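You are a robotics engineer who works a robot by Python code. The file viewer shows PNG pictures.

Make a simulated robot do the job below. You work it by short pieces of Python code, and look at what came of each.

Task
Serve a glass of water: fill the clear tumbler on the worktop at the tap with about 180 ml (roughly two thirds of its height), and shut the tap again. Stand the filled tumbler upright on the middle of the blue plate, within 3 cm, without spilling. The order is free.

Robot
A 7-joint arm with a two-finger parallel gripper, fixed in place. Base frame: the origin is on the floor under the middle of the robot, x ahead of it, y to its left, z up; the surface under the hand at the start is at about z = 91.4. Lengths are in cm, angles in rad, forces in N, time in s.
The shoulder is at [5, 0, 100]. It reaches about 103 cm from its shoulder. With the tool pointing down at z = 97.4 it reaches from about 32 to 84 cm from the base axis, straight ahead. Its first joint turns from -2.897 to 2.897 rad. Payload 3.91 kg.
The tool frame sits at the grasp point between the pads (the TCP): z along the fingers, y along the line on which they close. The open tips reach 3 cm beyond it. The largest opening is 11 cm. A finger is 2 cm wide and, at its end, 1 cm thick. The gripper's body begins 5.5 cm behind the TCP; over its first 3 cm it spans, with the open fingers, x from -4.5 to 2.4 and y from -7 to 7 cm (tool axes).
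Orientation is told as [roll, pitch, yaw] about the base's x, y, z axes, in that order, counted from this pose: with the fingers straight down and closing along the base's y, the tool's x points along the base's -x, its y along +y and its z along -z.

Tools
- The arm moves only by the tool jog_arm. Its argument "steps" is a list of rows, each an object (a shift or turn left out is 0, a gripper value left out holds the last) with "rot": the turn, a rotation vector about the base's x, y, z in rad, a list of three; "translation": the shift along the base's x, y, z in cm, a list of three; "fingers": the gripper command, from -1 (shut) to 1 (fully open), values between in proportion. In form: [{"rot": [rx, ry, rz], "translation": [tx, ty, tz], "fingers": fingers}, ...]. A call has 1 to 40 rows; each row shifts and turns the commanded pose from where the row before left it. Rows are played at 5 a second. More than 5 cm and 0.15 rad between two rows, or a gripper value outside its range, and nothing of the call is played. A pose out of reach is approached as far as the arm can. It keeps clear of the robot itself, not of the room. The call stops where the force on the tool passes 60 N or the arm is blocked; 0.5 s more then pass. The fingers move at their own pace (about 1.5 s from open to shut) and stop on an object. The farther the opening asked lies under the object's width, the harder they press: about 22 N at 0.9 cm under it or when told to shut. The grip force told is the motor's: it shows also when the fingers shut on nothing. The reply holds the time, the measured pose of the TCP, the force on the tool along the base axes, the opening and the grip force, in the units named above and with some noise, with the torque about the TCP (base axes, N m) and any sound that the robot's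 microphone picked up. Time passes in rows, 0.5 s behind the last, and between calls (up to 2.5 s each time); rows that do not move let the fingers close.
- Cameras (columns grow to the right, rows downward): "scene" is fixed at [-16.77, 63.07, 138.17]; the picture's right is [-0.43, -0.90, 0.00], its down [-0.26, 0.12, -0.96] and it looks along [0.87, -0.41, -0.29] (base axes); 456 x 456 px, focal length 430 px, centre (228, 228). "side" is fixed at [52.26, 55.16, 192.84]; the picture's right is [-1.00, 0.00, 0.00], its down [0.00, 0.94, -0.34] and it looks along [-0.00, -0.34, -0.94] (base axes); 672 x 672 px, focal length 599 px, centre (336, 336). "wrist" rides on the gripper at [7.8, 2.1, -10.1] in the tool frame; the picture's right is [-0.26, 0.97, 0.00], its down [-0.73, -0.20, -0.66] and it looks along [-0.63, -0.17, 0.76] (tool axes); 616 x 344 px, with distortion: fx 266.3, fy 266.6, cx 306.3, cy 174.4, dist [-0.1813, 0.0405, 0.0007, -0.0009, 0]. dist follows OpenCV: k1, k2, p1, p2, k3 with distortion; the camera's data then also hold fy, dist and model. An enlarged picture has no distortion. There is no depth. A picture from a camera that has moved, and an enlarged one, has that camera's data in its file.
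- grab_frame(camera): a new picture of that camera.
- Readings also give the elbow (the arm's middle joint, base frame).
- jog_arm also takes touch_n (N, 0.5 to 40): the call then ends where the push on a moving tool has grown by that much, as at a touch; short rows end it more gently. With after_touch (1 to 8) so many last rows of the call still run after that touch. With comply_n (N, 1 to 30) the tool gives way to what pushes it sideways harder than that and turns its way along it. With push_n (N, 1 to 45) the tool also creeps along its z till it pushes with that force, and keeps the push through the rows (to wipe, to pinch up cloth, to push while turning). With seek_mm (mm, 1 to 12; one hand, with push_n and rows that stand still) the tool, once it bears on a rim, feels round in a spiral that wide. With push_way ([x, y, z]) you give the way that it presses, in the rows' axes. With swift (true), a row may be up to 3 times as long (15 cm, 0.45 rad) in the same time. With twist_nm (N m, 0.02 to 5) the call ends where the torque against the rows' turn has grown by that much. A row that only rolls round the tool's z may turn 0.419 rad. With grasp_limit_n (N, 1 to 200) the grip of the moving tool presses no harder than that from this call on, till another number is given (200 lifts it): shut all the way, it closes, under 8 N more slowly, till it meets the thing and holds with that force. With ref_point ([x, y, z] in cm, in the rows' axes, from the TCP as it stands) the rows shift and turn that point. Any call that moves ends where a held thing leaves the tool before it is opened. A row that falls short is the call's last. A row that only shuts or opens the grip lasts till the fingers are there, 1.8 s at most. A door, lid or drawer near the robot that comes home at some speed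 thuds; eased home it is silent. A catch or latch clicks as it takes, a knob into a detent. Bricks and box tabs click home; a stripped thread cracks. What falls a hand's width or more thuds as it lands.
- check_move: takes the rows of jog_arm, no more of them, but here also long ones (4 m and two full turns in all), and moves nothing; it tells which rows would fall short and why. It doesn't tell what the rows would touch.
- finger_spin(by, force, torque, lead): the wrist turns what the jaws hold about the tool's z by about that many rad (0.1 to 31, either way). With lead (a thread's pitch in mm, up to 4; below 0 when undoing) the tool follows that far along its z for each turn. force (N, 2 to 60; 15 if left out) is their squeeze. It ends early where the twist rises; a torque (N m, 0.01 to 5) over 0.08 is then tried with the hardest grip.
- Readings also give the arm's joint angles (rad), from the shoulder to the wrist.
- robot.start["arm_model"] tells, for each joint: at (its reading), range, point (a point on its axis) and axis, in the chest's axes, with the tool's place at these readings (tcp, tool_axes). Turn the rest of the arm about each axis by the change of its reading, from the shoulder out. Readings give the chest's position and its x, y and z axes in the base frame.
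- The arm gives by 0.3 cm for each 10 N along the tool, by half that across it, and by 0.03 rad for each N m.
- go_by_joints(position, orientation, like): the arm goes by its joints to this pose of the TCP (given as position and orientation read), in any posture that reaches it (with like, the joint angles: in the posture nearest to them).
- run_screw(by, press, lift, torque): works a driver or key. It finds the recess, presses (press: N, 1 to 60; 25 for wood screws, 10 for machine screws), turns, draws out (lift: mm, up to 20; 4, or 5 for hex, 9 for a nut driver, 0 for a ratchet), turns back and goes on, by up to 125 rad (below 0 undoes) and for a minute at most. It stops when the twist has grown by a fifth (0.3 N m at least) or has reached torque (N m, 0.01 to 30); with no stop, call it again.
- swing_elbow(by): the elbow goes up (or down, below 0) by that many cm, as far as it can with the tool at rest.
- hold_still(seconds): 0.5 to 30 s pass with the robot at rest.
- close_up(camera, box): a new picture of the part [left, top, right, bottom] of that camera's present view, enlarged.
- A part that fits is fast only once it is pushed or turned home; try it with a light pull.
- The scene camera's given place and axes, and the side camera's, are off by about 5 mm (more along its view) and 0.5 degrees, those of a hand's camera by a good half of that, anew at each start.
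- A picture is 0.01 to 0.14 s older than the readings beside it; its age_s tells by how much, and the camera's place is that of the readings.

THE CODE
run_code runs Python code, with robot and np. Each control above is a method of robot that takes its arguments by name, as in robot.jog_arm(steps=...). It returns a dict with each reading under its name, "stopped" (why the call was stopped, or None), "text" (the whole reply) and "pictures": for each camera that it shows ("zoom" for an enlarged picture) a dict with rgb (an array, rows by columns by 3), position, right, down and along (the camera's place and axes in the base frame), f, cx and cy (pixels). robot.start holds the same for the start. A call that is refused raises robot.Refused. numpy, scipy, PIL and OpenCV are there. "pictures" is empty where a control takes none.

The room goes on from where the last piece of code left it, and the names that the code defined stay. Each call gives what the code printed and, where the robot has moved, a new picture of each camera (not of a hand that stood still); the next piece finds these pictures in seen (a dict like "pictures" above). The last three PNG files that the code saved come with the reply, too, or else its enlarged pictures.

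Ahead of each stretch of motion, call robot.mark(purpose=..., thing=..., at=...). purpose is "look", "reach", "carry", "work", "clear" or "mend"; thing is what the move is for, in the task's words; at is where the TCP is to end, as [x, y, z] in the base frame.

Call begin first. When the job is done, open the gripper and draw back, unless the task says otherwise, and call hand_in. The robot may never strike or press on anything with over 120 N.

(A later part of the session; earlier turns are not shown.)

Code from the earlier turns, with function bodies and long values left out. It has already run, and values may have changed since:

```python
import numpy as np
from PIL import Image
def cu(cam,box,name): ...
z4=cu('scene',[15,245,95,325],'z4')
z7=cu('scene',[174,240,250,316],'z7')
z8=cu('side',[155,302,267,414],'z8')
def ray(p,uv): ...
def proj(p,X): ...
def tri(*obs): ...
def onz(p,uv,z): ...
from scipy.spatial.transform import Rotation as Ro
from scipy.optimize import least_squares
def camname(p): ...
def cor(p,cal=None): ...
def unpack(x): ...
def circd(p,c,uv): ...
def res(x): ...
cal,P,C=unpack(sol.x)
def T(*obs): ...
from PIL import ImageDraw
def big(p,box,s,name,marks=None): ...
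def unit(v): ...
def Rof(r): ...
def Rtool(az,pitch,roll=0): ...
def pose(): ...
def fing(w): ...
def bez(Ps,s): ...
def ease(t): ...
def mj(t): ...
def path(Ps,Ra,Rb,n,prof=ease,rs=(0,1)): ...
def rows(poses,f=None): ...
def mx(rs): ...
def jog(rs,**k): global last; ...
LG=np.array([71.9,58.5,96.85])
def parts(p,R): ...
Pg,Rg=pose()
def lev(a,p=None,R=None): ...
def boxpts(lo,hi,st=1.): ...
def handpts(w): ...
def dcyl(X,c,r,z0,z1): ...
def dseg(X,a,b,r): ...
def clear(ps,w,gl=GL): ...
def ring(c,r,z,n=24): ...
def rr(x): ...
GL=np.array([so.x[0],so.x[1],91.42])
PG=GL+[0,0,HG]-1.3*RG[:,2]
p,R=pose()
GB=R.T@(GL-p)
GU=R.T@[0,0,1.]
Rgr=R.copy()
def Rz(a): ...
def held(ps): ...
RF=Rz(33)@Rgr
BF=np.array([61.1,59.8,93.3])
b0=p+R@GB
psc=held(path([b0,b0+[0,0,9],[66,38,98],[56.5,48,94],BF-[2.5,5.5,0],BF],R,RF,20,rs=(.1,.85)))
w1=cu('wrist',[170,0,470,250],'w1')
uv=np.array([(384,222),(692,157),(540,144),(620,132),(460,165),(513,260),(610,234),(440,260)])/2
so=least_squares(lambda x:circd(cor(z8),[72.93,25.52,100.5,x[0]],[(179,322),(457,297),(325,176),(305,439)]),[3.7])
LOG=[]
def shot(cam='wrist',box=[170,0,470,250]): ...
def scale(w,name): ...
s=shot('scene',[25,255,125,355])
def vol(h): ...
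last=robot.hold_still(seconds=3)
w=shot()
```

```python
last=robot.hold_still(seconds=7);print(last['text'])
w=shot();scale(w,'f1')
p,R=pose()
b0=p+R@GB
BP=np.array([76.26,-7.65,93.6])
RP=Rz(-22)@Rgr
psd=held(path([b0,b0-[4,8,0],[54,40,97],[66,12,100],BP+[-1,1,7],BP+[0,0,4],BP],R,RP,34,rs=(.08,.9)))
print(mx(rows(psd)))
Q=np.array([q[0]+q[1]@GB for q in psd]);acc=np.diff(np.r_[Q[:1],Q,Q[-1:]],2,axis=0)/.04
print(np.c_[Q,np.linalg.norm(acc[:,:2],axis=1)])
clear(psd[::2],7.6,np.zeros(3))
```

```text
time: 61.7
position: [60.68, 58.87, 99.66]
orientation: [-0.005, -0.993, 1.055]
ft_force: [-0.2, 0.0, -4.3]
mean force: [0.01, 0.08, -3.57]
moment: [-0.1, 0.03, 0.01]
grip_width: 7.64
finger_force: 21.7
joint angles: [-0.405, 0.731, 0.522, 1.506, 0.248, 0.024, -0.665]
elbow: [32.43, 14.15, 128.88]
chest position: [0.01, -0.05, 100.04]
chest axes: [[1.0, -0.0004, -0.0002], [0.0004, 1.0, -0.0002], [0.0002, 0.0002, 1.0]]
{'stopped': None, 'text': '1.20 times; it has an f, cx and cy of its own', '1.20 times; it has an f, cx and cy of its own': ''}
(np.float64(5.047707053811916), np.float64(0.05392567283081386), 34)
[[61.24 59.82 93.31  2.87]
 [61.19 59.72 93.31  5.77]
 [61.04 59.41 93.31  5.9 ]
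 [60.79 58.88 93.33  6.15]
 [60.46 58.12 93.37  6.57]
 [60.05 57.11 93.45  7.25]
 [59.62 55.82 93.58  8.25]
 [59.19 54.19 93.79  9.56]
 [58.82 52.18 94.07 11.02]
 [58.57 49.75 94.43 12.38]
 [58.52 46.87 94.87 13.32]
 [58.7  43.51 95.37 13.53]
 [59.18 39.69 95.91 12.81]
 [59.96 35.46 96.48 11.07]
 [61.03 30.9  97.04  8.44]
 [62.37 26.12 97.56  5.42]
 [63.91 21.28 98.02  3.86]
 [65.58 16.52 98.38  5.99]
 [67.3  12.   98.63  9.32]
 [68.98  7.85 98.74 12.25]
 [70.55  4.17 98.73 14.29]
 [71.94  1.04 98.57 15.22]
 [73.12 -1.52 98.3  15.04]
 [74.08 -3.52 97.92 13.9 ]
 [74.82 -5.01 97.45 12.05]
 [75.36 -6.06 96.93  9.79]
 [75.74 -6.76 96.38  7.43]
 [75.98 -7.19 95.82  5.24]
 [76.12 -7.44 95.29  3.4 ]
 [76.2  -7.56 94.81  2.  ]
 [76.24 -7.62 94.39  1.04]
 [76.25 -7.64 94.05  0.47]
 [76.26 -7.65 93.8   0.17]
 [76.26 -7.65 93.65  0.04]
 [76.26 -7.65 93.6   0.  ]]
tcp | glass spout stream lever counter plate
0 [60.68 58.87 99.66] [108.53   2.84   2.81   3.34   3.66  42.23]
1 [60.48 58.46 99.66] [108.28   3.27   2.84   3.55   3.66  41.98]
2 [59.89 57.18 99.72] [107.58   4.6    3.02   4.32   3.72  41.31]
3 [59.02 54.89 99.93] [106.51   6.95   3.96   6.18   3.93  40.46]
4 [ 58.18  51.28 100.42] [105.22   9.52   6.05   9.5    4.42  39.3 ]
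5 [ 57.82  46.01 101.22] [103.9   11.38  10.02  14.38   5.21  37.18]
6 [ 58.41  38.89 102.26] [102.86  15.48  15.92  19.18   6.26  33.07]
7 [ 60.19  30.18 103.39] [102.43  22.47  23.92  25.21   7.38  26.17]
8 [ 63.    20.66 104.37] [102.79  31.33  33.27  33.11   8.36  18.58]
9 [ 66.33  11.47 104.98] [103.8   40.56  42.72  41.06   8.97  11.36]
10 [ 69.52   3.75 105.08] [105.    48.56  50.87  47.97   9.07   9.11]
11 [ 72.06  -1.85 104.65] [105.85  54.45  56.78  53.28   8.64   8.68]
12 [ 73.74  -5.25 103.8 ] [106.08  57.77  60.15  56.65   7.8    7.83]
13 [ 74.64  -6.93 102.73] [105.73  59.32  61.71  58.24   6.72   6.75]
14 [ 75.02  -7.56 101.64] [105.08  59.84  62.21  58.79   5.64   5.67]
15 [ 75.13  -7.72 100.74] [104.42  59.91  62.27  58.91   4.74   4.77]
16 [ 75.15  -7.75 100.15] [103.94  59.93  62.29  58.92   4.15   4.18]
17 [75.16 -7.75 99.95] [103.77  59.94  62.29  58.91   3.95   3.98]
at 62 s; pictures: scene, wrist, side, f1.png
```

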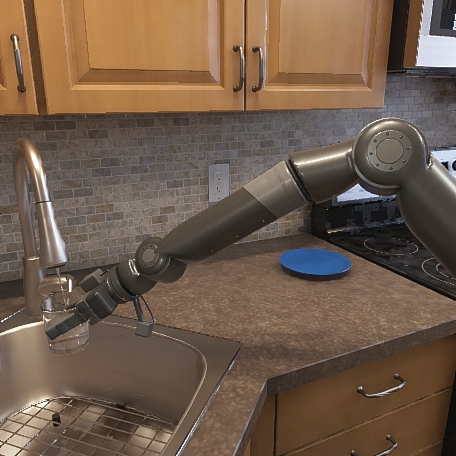

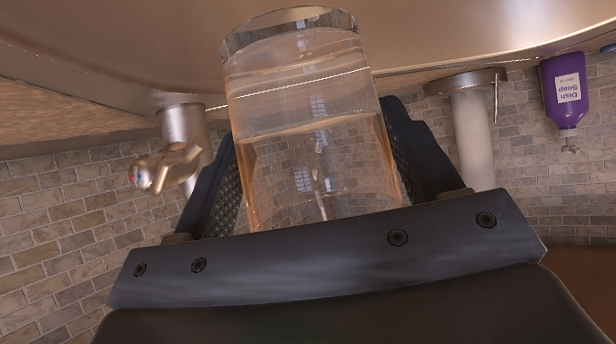

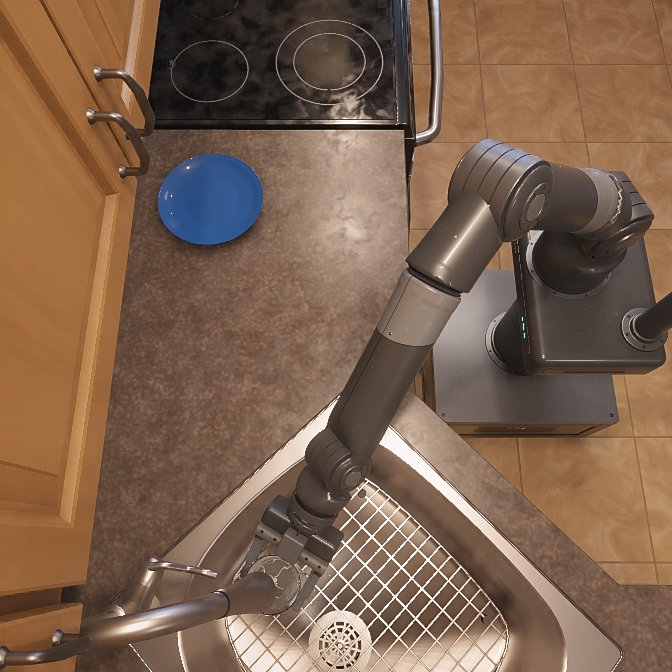

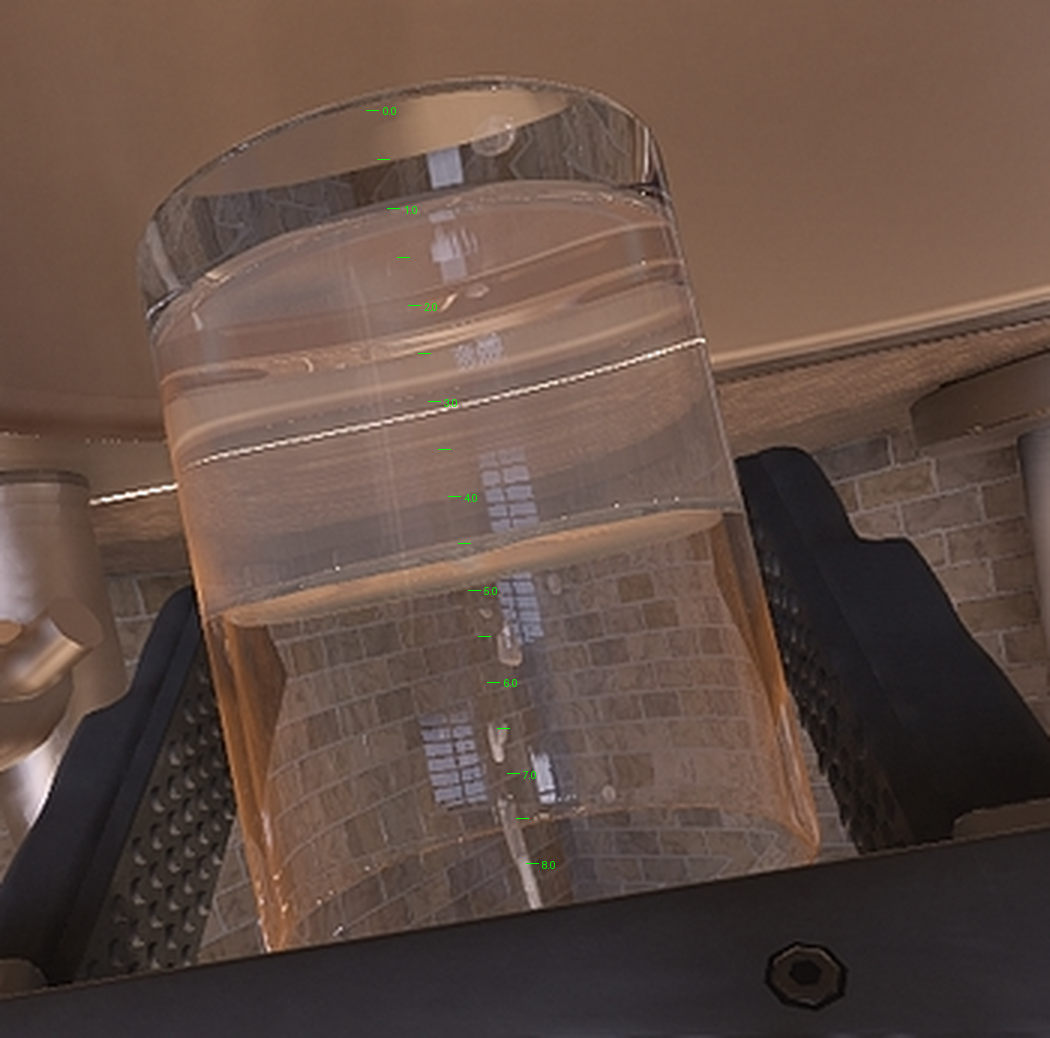

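```python
BP=np.array([76.26,-7.65,93.8])
ctrl=[b0,b0-[4,8,0],[54,40,97],[66,12,100],BP+[-1,1,7],BP+[0,0,4],BP]
ss=np.linspace(0,1,800);Cv=np.array([bez(ctrl,s) for s in ss]);sl=np.r_[0,np.cumsum(np.linalg.norm(np.diff(Cv,axis=0),axis=1))]
n=33;tt=(np.arange(n)+.5)*.2
v=np.sin(np.pi/2*np.clip(tt/1.3,0,1))*np.sin(np.pi/2*np.clip((n*.2-tt)/3.2,0,1))**1.3
sa=np.r_[0,np.cumsum(v)];sa*=sl[-1]/sa[-1]
Bs=np.array([np.interp(sa,sl,Cv[:,k]) for k in range(3)]).T
rv=Ro.from_matrix(RP@R.T).as_rotvec()
psd=held([(b,Ro.from_rotvec(rv*ease((i/n-.03)/.85)).as_matrix()@R) for i,b in enumerate(Bs)])
rsd=rows(psd);print(mx(rsd))
texit=np.interp(3.4,sa,np.arange(n+1)*.2);print(texit)
last=robot.hold_still(seconds=2);print(last['time'],last['mean force'])
rest=70.9-texit-.27-.3-last['time']
if rest>=.5:
    last=robot.hold_still(seconds=float(rest));print(last['time'],last['mean force'])
robot.mark(purpose='carry',thing='filled tumbler to the blue plate',at=[float(a) for a in psd[-1][0]-[0,0,1.7]])
jog(rsd)
w=shot();scale(w,'f1')
d1=cu('side',[140,120,290,270],'d1')
s1=cu('scene',[270,200,370,300],'s1')
```

```text
(np.float64(3.0570079679960163), np.float64(0.05352883619076472), 33)
0.6165195754047841
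67.4 [0.07, -0.03, -3.98]
69.9 [0.26, 0.18, -4.25]
time: 77.0
position: [74.99, -7.91, 99.9]
orientation: [-0.006, -0.996, 0.104]
ft_force: [0.3, 0.1, -3.0]
moment: [-0.04, 0.03, 0.03]
grip_width: 7.64
finger_force: 22.0
joint angles: [0.731, 0.56, 0.712, 1.876, 0.253, -0.15, -0.656]
elbow: [25.17, -14.77, 134.04]
joints allow a turn about the tool's z of: [5.76, -5.411]
chest position: [0.02, -0.06, 100.04]
chest axes: [[1.0, -0.0004, -0.0002], [0.0004, 1.0, 0.0], [0.0002, 0.0, 1.0]]
{'stopped': None, 'text': '1.20 times; it has an f, cx and cy of its own', '1.20 times; it has an f, cx and cy of its own': ''}
d1 (672, 672, 3) {'position': array([ 52.26,  55.16, 192.84]), 'right': array([-1.,  0.,  0.]), 'down': array([ 0.  ,  0.94, -0.34]), 'along': array([-0.  , -0.34, -0.94]), 'f': 2685.5, 'cx': 878.1, 'cy': 967.7, 'age_s': 0.084}
s1 (456, 456, 3) {'position': array([-16.77,  63.07, 138.17]), 'right': array([-0.43, -0.9 ,  0.  ]), 'down': array([-0.26,  0.12, -0.96]), 'along': array([ 0.87, -0.41, -0.29]), 'f': 1959.8, 'cx': -191.5, 'cy': 127.7, 'age_s': 0.076}
at 79 s; pictures: scene, wrist, side, f1.png, d1.png, s1.png
```

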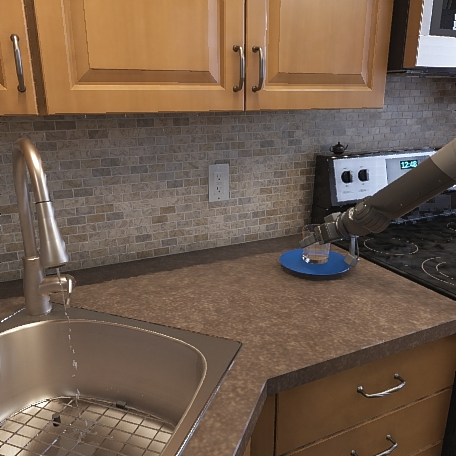

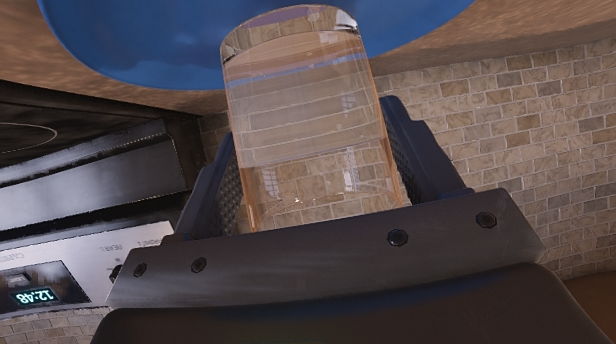

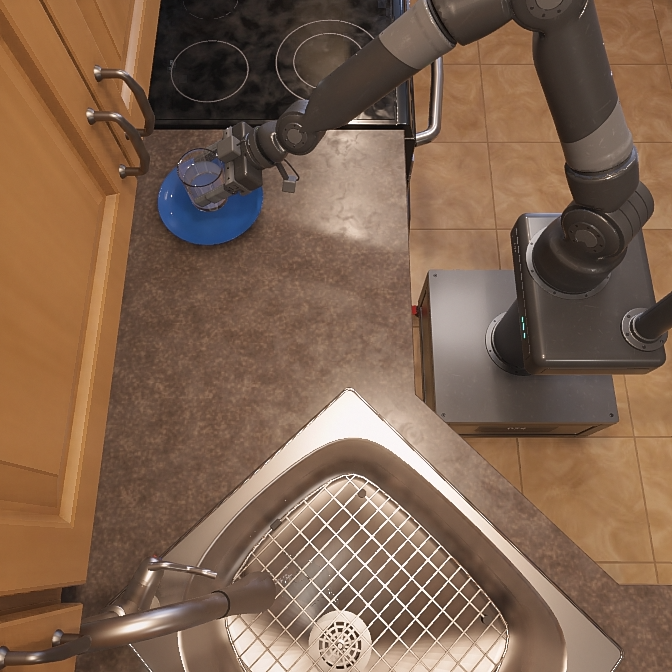

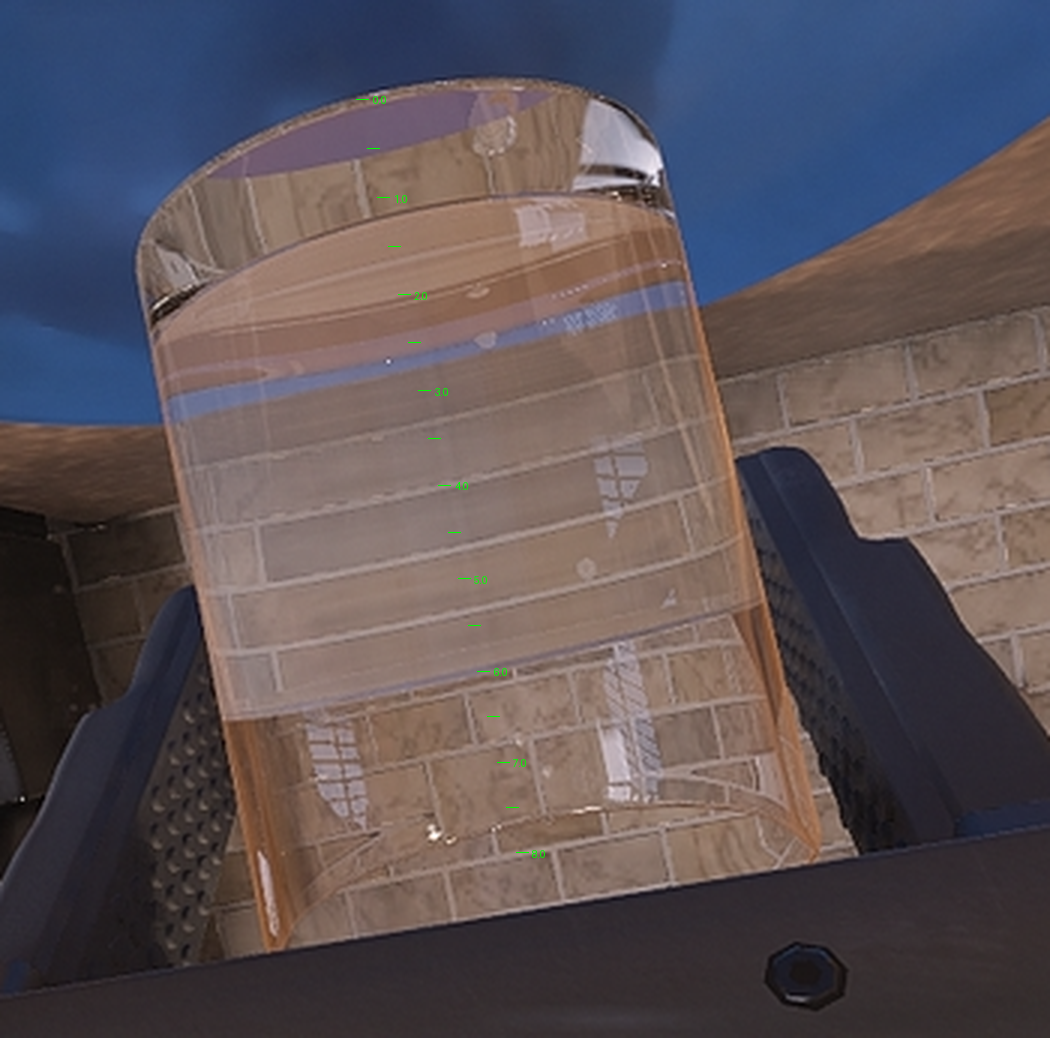

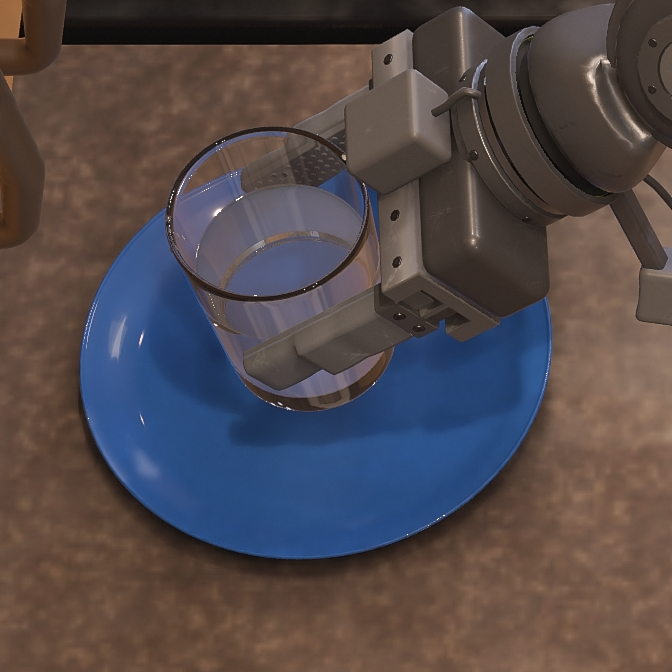

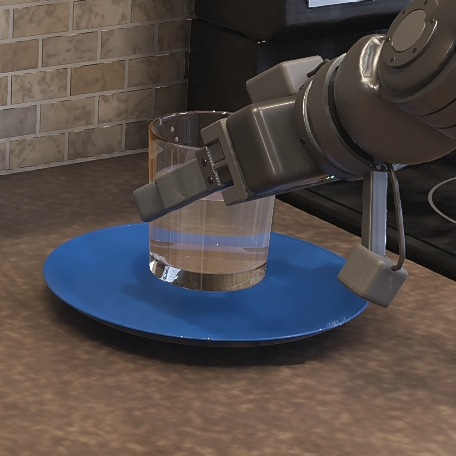

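```python
so=least_squares(lambda x:np.r_[circd(cor(d1),[x[0],x[1],x[2],4],[(166,222),(372,205),(275,127),(262,301)]),circd(cor(s1),[x[0],x[1],x[2],4],[(148,127),(200,111)])],[76,-7.6,103]);print(so.x,so.fun)
p,R=pose()
rs=[{'translation':[.05,.05,-.3]}]*3+[{'translation':[0,0,-.15]}]*10
jog(rs,touch_n=3)
p,R=pose();print(p+R@GB)
s1=cu('scene',[270,200,370,300],'s1')
```

```text
[ 76.25  -7.75 103.01] [ 0.25  0.54  0.26 -0.39  1.01 -0.47]
time: 85.0
position: [75.11, -7.67, 98.36]
orientation: [-0.006, -0.996, 0.099]
ft_force: [0.1, -0.4, -3.7]
moment: [0.0, 0.04, 0.01]
grip_width: 7.64
finger_force: 22.2
joint angles: [0.728, 0.592, 0.714, 1.883, 0.237, -0.183, -0.656]
elbow: [26.0, -15.29, 133.2]
joints allow a turn about the tool's z of: [5.585, -5.411]
chest position: [0.01, -0.06, 100.04]
chest axes: [[1.0, -0.0004, -0.0001], [0.0004, 1.0, 0.0], [0.0001, 0.0, 1.0]]
stopped in row 11: the force on the tool changed by as much as was asked; the commanded pose now lies on the row's line, as far along as the tool got
[76.23 -7.59 92.01]
s1 (456, 456, 3) {'position': array([-16.77,  63.07, 138.17]), 'right': array([-0.43, -0.9 ,  0.  ]), 'down': array([-0.26,  0.12, -0.96]), 'along': array([ 0.87, -0.41, -0.29]), 'f': 1959.8, 'cx': -191.5, 'cy': 127.7, 'age_s': 0.084}
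at 86 s; pictures: scene, wrist, side, s1.png
```

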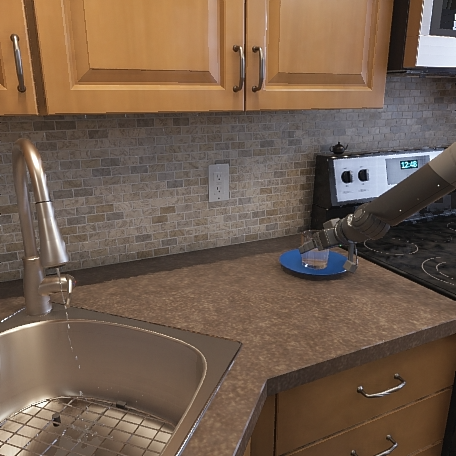

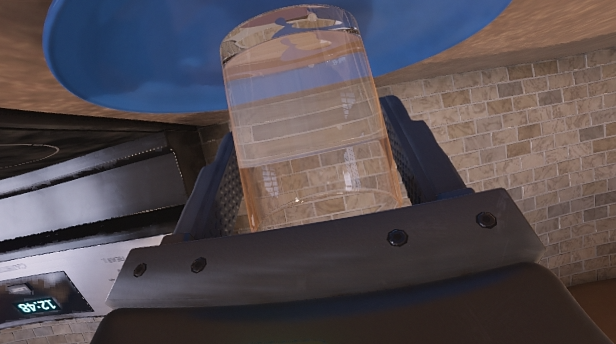

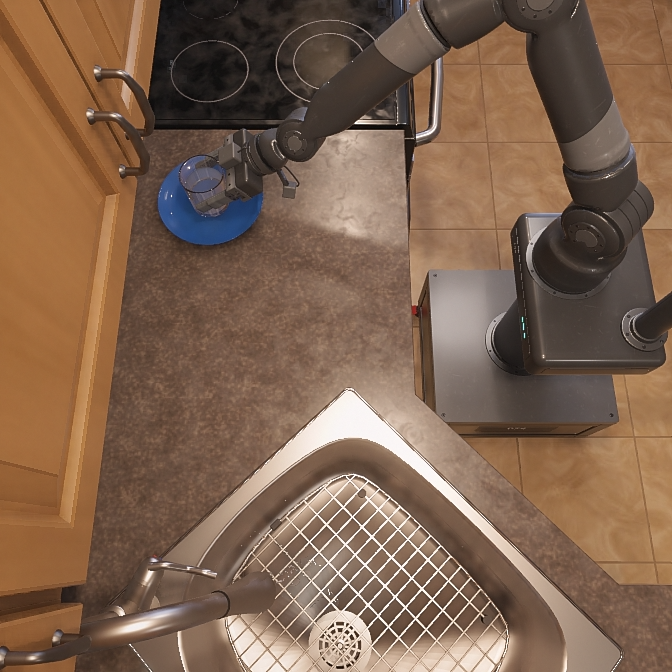

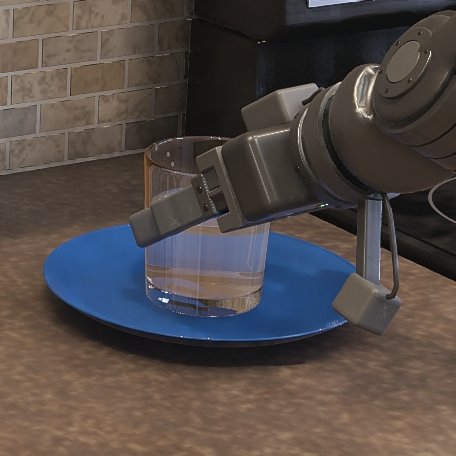

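```python
p,R=pose()
GP=p+R@GB
bk=p-9.5*unit(R[:,2]+[0,0,.1])
robot.mark(purpose='clear',thing='filled tumbler',at=[float(a) for a in bk])
jog([{'fingers':1.}])
if last['grip_width']>10.7:
    jog(rows(path([p,bk],R,R,9)))
p,R=pose()
PL2,RL2=lev(5.3)
pre=PL2-4.5*RL2[:,2]
ps=path([p,p+[-5,2,4],[62,22,110],pre-9*RL2[:,2]+[0,0,1],pre],R,RL2,22,rs=(.08,.9))
print(mx(rows(ps)))
clear(ps,lambda i:11 if i<12 else 3.6,GP)
d1=cu('side',[140,120,290,270],'d1')
s1=cu('scene',[270,200,370,300],'s1')
```

```text
time: 87.1
position: [75.13, -7.67, 98.34]
orientation: [-0.006, -0.996, 0.101]
ft_force: [0.8, -0.1, 0.3]
mean force: [-0.18, -0.01, -1.03]
moment: [0.03, -0.05, 0.02]
grip_width: 10.99
finger_force: 0.0
joint angles: [0.726, 0.592, 0.712, 1.883, 0.237, -0.183, -0.656]
elbow: [26.0, -15.29, 133.2]
joints allow a turn about the tool's z of: [5.585, -5.411]
chest position: [0.01, -0.06, 100.04]
chest axes: [[1.0, -0.0004, -0.0001], [0.0004, 1.0, 0.0], [0.0001, 0.0, 1.0]]
time: 89.6
position: [66.68, -8.48, 102.71]
orientation: [-0.006, -0.994, 0.102]
ft_force: [-0.2, 0.0, 0.1]
moment: [-0.01, 0.03, 0.01]
grip_width: 10.99
finger_force: 0.1
joint angles: [1.056, 0.422, 0.986, 2.096, 0.148, -0.164, -0.553]
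elbow: [17.32, -15.11, 137.5]
joints allow a turn about the tool's z of: [5.585, -3.84]
chest position: [0.0, -0.06, 100.04]
chest axes: [[1.0, -0.0004, 0.0], [0.0004, 1.0, 0.0], [0.0, 0.0, 1.0]]
(np.float64(5.916636115102427), np.float64(0.10937831637903643), 22)
tcp | glass spout stream lever counter plate
0 [ 66.68  -8.48 102.71] [ 4.57 58.96 61.12 58.9   6.69  6.72]
1 [ 66.58  -8.44 102.79] [ 4.63 58.9  61.07 58.88  6.77  6.8 ]
2 [ 66.29  -8.25 103.03] [ 4.76 58.69 60.87 58.76  7.02  7.04]
3 [ 65.84  -7.81 103.42] [ 4.85 58.2  60.39 58.39  7.52  7.38]
4 [ 65.3   -6.91 103.94] [ 4.83 57.24 59.47 57.6   8.27  7.69]
5 [ 64.72  -5.36 104.55] [ 4.74 55.66 57.9  56.21  9.23  8.  ]
6 [ 64.19  -3.   105.21] [ 4.77 53.3  55.52 54.07  9.96  8.26]
7 [ 63.79   0.27 105.85] [ 5.33 50.04 52.28 51.09 10.13  8.44]
8 [ 63.57   4.43 106.41] [ 7.37 45.8  48.03 47.26 10.18  8.79]
9 [ 63.6    9.39 106.81] [11.08 40.75 43.02 42.69 10.07 10.33]
10 [ 63.88  14.93 107.01] [15.36 35.18 37.49 37.63  9.76 13.63]
11 [ 64.4   20.78 106.96] [19.99 29.39 31.73 32.34  9.25 17.6 ]
12 [ 65.13  26.64 106.65] [24.26 26.72 28.98 28.83 10.77 22.91]
13 [ 65.99  32.23 106.1 ] [26.81 21.26 23.5  23.43 10.16 25.92]
14 [ 66.9   37.3  105.36] [27.8  16.51 18.68 18.55  9.41 28.34]
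15 [ 67.79  41.68 104.5 ] [28.35 12.75 14.76 14.35  8.56 28.86]
16 [ 68.59  45.28 103.58] [29.22 10.16 11.84 10.84  7.69 28.75]
17 [ 69.25  48.09 102.69] [30.19  8.74  9.92  7.98  6.84 28.85]
18 [ 69.76  50.18 101.88] [31.13  7.87  8.84  5.85  6.08 29.11]
19 [ 70.12  51.63 101.21] [31.93  7.54  8.31  4.34  5.43 29.45]
20 [ 70.35  52.55 100.71] [32.6   7.09  8.08  3.35  4.94 29.84]
21 [ 70.47  53.06 100.41] [33.    6.7   8.    2.8   4.64 30.11]
22 [ 70.51  53.22 100.3 ] [33.13  6.58  7.98  2.62  4.53 30.2 ]
d1 (672, 672, 3) {'position': array([ 52.26,  55.16, 192.84]), 'right': array([-1.,  0.,  0.]), 'down': array([ 0.  ,  0.94, -0.34]), 'along': array([-0.  , -0.34, -0.94]), 'f': 2685.5, 'cx': 878.1, 'cy': 967.7, 'age_s': 0.073}
s1 (456, 456, 3) {'position': array([-16.77,  63.07, 138.17]), 'right': array([-0.43, -0.9 ,  0.  ]), 'down': array([-0.26,  0.12, -0.96]), 'along': array([ 0.87, -0.41, -0.29]), 'f': 1959.8, 'cx': -191.5, 'cy': 127.7, 'age_s': 0.098}
at 91 s; pictures: scene, wrist, side, d1.png, s1.png
```

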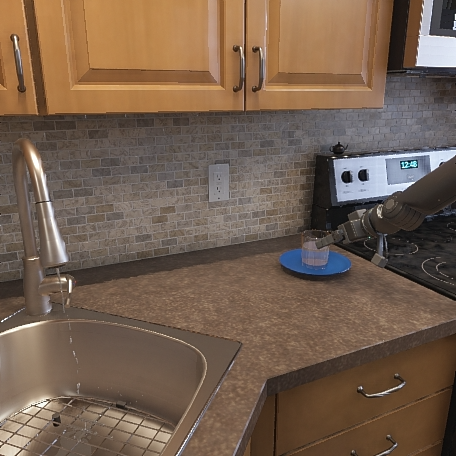

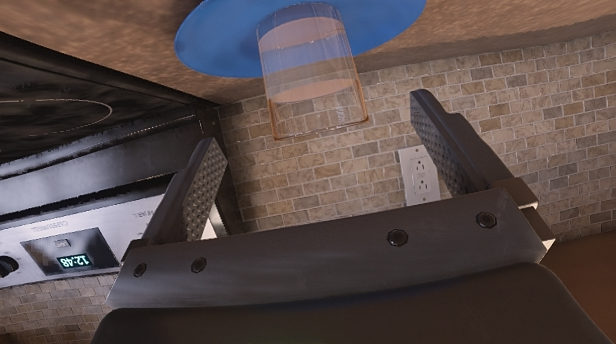

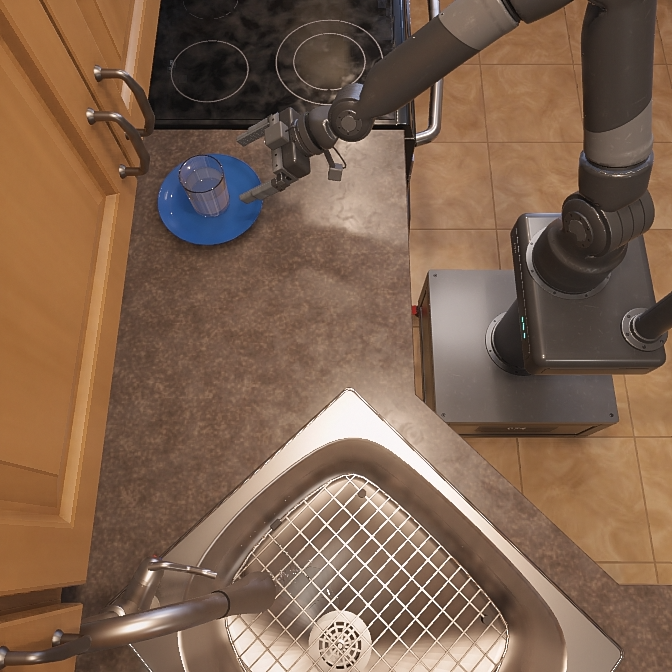

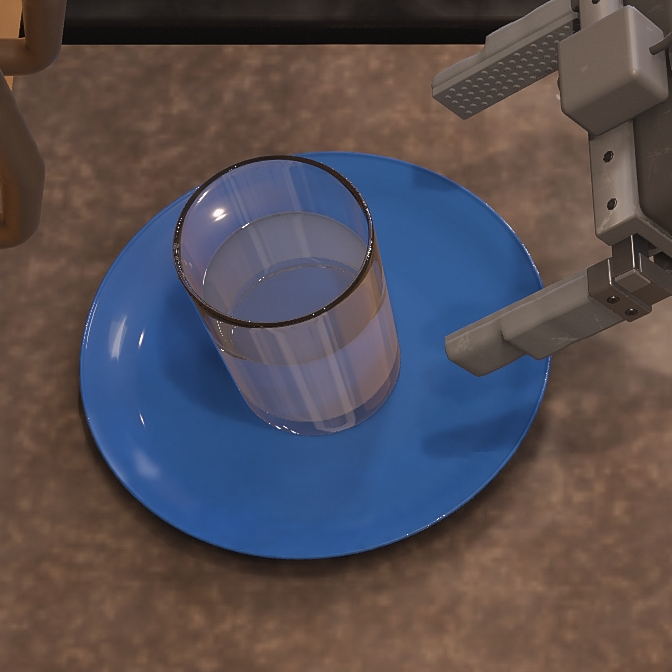

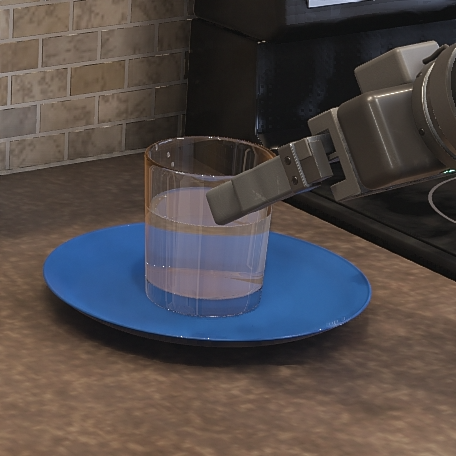

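```python
p,R=pose()
ps=path([p,p+[-9,0,9],[61,22,112],pre-9*RL2[:,2]+[0,0,1],pre],R,RL2,28,rs=(.1,.88))
rs=rows(ps,{4:fing(3.6)});print(mx(rs))
robot.mark(purpose='reach',thing='tap lever',at=[float(a) for a in PL2])
jog(rs)
print(pre)
w1=cu('wrist',[220,60,420,210],'w1')
s1=cu('scene',[30,235,150,355],'s1')
Lp=np.array([lev(5.3,x)[0] for x in (LG+[0,0,.1],P['tip'],P['red'],P['blue'])])
big(w1,(0,0,616,346),2,'w1',proj(cor(w1),Lp))
big(s1,(0,0,456,456),2,'s1',proj(cor(s1),Lp))
```

```text
(np.float64(4.824625329217433), np.float64(0.09044583176676059), 28)
time: 97.2
position: [70.69, 53.18, 100.35]
orientation: [1.094, -0.152, -0.16]
ft_force: [0.8, 0.0, 0.7]
moment: [-0.02, -0.01, -0.02]
grip_width: 3.56
finger_force: 0.0
joint angles: [-0.061, 1.014, 0.899, 1.236, 0.337, 0.37, 0.136]
elbow: [41.76, 5.35, 119.84]
joints allow a turn about the tool's z of: [3.316, -4.014]
chest position: [0.01, -0.05, 100.04]
chest axes: [[1.0, -0.0004, -0.0001], [0.0004, 1.0, -0.0001], [0.0001, 0.0001, 1.0]]
[ 70.51  53.22 100.3 ]
w1 (346, 616, 3) {'position': array([ 60.49,  46.84, 105.61]), 'right': array([0.19, 0.42, 0.89]), 'down': array([ 0.58, -0.78,  0.24]), 'along': array([ 0.79,  0.47, -0.39]), 'f': 576.7, 'cx': 274.0, 'cy': 266.4, 'age_s': 0.081}
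s1 (456, 456, 3) {'position': array([-16.77,  63.07, 138.17]), 'right': array([-0.43, -0.9 ,  0.  ]), 'down': array([-0.26,  0.12, -0.96]), 'along': array([ 0.87, -0.41, -0.29]), 'f': 1633.2, 'cx': 752.4, 'cy': -26.6, 'age_s': 0.074}
at 98 s; pictures: scene, wrist, side, w1.png, s1.png
```

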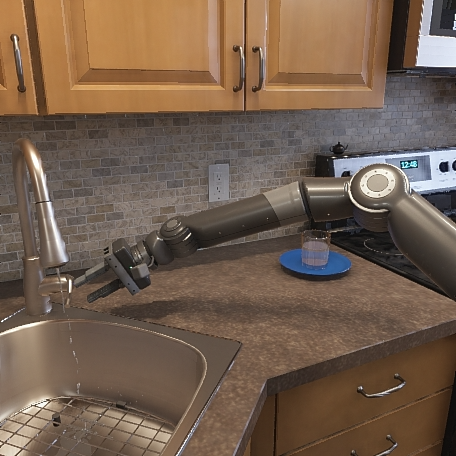

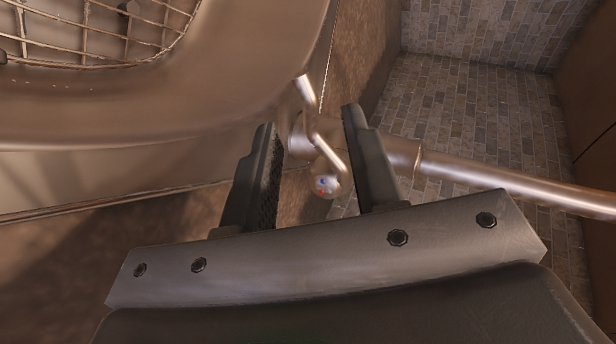

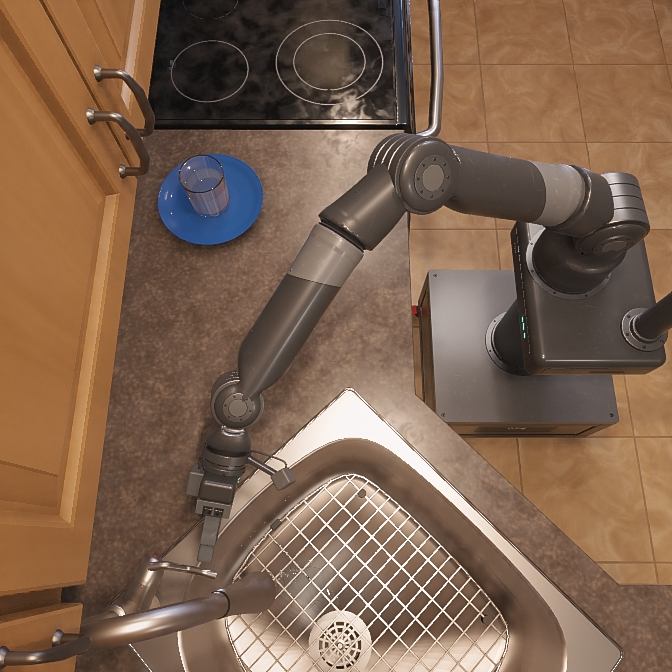

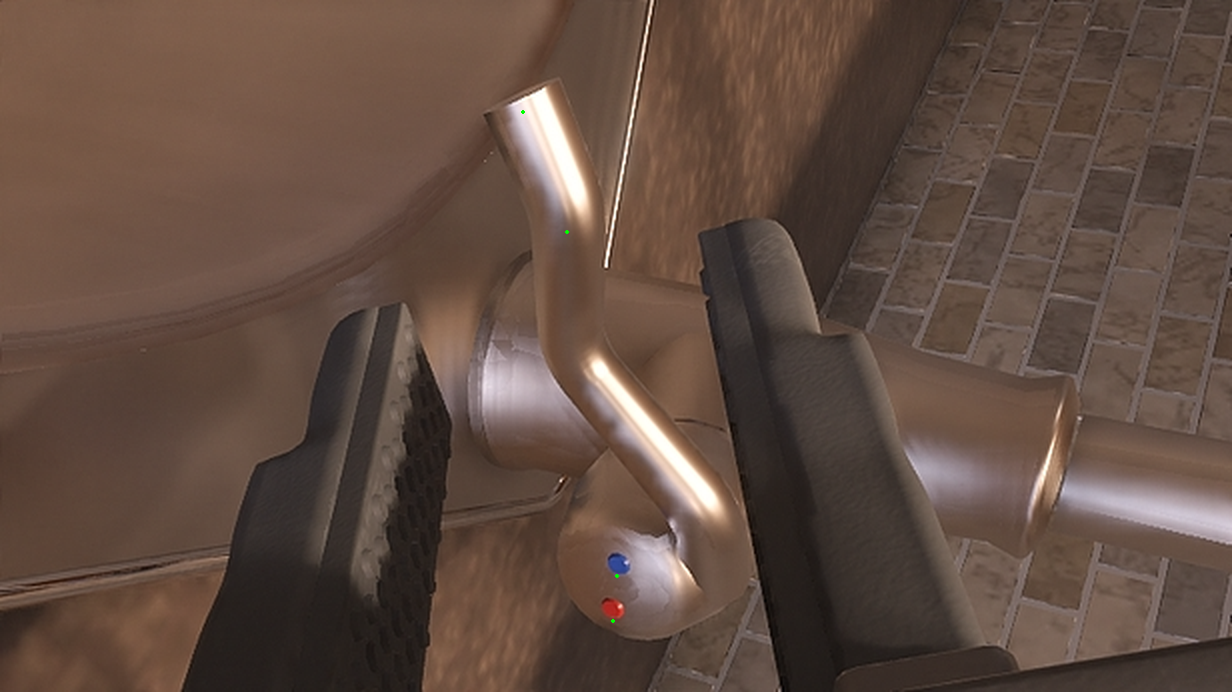

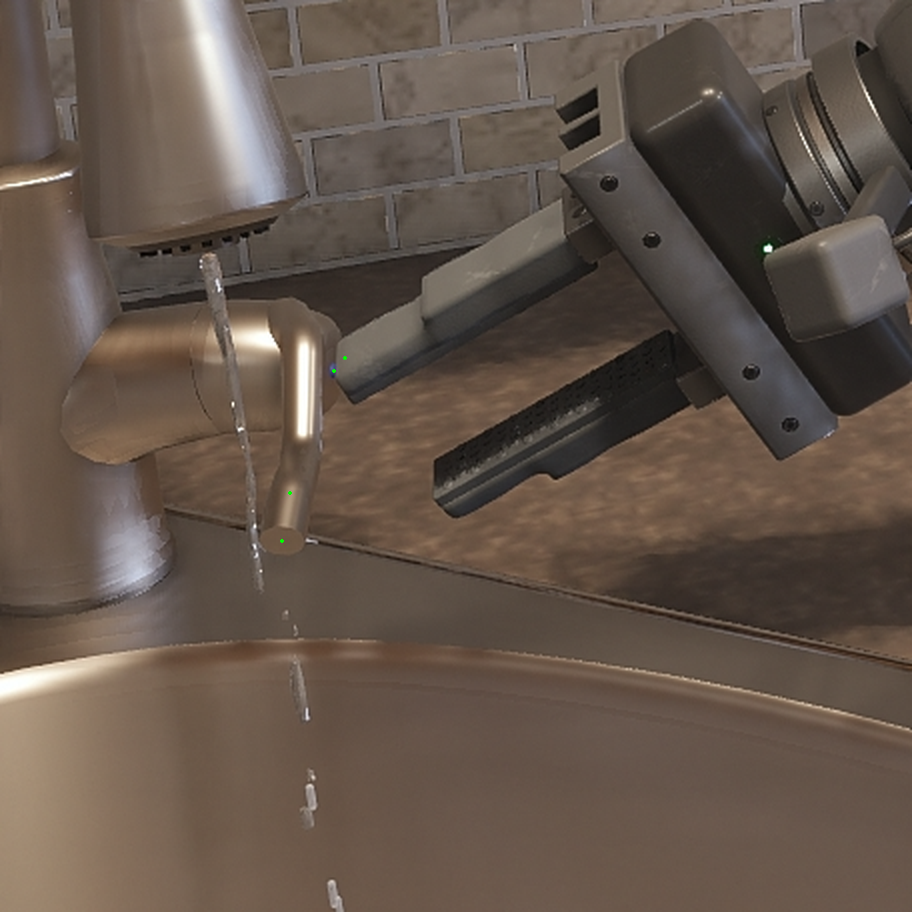

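```python
p,R=pose()
jog(rows(path([p,PL2],R,RL2,5))+[{'fingers':-1}],grasp_limit_n=12)
p,R=pose()
ps=[lev(a,p,R) for a in np.linspace(0,-9,8)]
robot.mark(purpose='work',thing='tap lever',at=[float(a) for a in Pg])
jog(rows(ps),touch_n=18)
s4=cu('scene',[15,245,95,325],'s4')
Image.fromarray(np.hstack([z4['rgb'],s4['rgb'],np.clip(np.abs(z4['rgb'].astype(int)-s4['rgb'])*4,0,255).astype('uint8')])).save('s4.png')
```

```text
time: 104.6
position: [71.44, 57.13, 98.33]
orientation: [1.099, -0.15, -0.156]
ft_force: [-1.0, -0.1, 0.8]
moment: [0.05, 0.09, -0.06]
grip_width: 1.4
finger_force: 10.8
joint angles: [-0.164, 1.087, 0.855, 1.107, 0.323, 0.386, 0.15]
elbow: [42.46, 9.14, 117.31]
joints allow a turn about the tool's z of: [3.316, -4.014]
chest position: [0.01, -0.05, 100.04]
chest axes: [[1.0, -0.0004, -0.0001], [0.0004, 1.0, -0.0001], [0.0001, 0.0001, 1.0]]
time: 106.5
position: [71.4, 57.12, 97.59]
orientation: [1.061, -0.294, -0.153]
ft_force: [-3.0, -2.4, 7.9]
moment: [0.16, 0.14, -0.05]
grip_width: 1.46
finger_force: 12.5
joint angles: [-0.175, 1.063, 0.831, 1.152, 0.274, 0.293, 0.091]
elbow: [41.89, 9.48, 117.98]
joints allow a turn about the tool's z of: [3.491, -4.014]
chest position: [-0.01, -0.07, 100.04]
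chest axes: [[1.0, -0.0004, 0.0002], [0.0004, 1.0, 0.0002], [-0.0002, -0.0002, 1.0]]
s4 (456, 456, 3) {'position': array([-16.77,  63.07, 138.17]), 'right': array([-0.43, -0.9 ,  0.  ]), 'down': array([-0.26,  0.12, -0.96]), 'along': array([ 0.87, -0.41, -0.29]), 'f': 2449.8, 'cx': 1214.1, 'cy': -96.9, 'age_s': 0.101}
at 107 s; pictures: scene, wrist, side, s4.png
```

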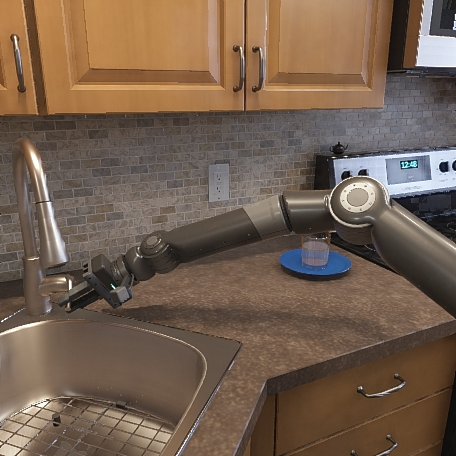

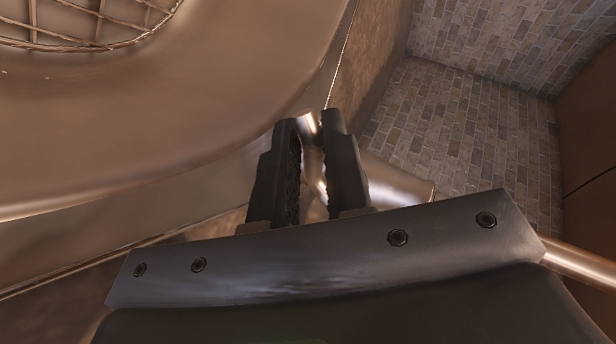

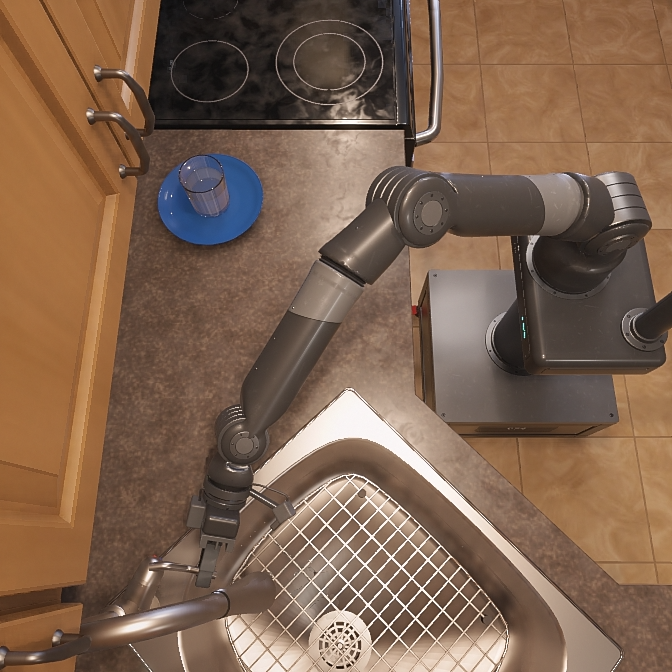

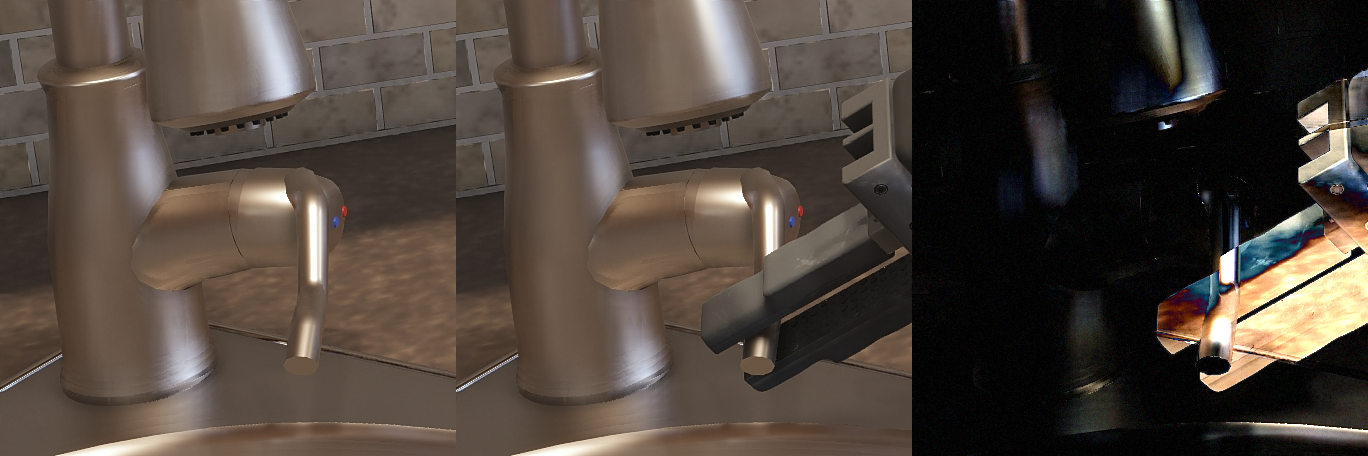

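```python
p,R=pose()
end=np.array([65.,43.,110.])
robot.mark(purpose='clear',thing='tap lever',at=[float(a) for a in end])
ps=path([p,p-8*R[:,2],end],R,R,11)
jog([{'fingers':fing(3.6)}]+rows(ps,{6:1.})+[{},{}])
s4=cu('scene',[15,245,95,325],'s4')
Image.fromarray(np.hstack([z4['rgb'],s4['rgb'],np.clip(np.abs(z4['rgb'].astype(int)-s4['rgb'])*4,0,255).astype('uint8')])).save('s4.png')
d1=cu('side',[150,139,270,259],'d1')
d2=cu('side',[90,230,430,570],'d2')
```

```text
time: 111.4
position: [65.02, 43.14, 109.69]
orientation: [1.055, -0.309, -0.146]
ft_force: [-0.1, -0.4, 0.4]
mean force: [0.16, 0.15, 0.07]
moment: [0.02, 0.02, -0.03]
grip_width: 10.98
finger_force: 0.0
joint angles: [0.246, 0.738, 1.065, 1.58, 0.356, 0.323, 0.063]
elbow: [34.49, -3.82, 129.97]
joints allow a turn about the tool's z of: [3.491, -4.189]
chest position: [0.01, -0.05, 100.04]
chest axes: [[1.0, -0.0004, -0.0001], [0.0004, 1.0, 0.0], [0.0001, 0.0, 1.0]]
s4 (456, 456, 3) {'position': array([-16.77,  63.07, 138.17]), 'right': array([-0.43, -0.9 ,  0.  ]), 'down': array([-0.26,  0.12, -0.96]), 'along': array([ 0.87, -0.41, -0.29]), 'f': 2449.8, 'cx': 1214.1, 'cy': -96.9, 'age_s': 0.078}
d1 (672, 672, 3) {'position': array([ 52.26,  55.16, 192.84]), 'right': array([-1.,  0.,  0.]), 'down': array([ 0.  ,  0.94, -0.34]), 'along': array([-0.  , -0.34, -0.94]), 'f': 3356.9, 'cx': 1041.6, 'cy': 1103.2, 'age_s': 0.091}
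d2 (672, 672, 3) {'position': array([ 52.26,  55.16, 192.84]), 'right': array([-1.,  0.,  0.]), 'down': array([ 0.  ,  0.94, -0.34]), 'along': array([-0.  , -0.34, -0.94]), 'f': 1184.8, 'cx': 486.2, 'cy': 209.5, 'age_s': 0.091}
at 111 s; pictures: scene, wrist, side, s4.png, d1.png, d2.png
```

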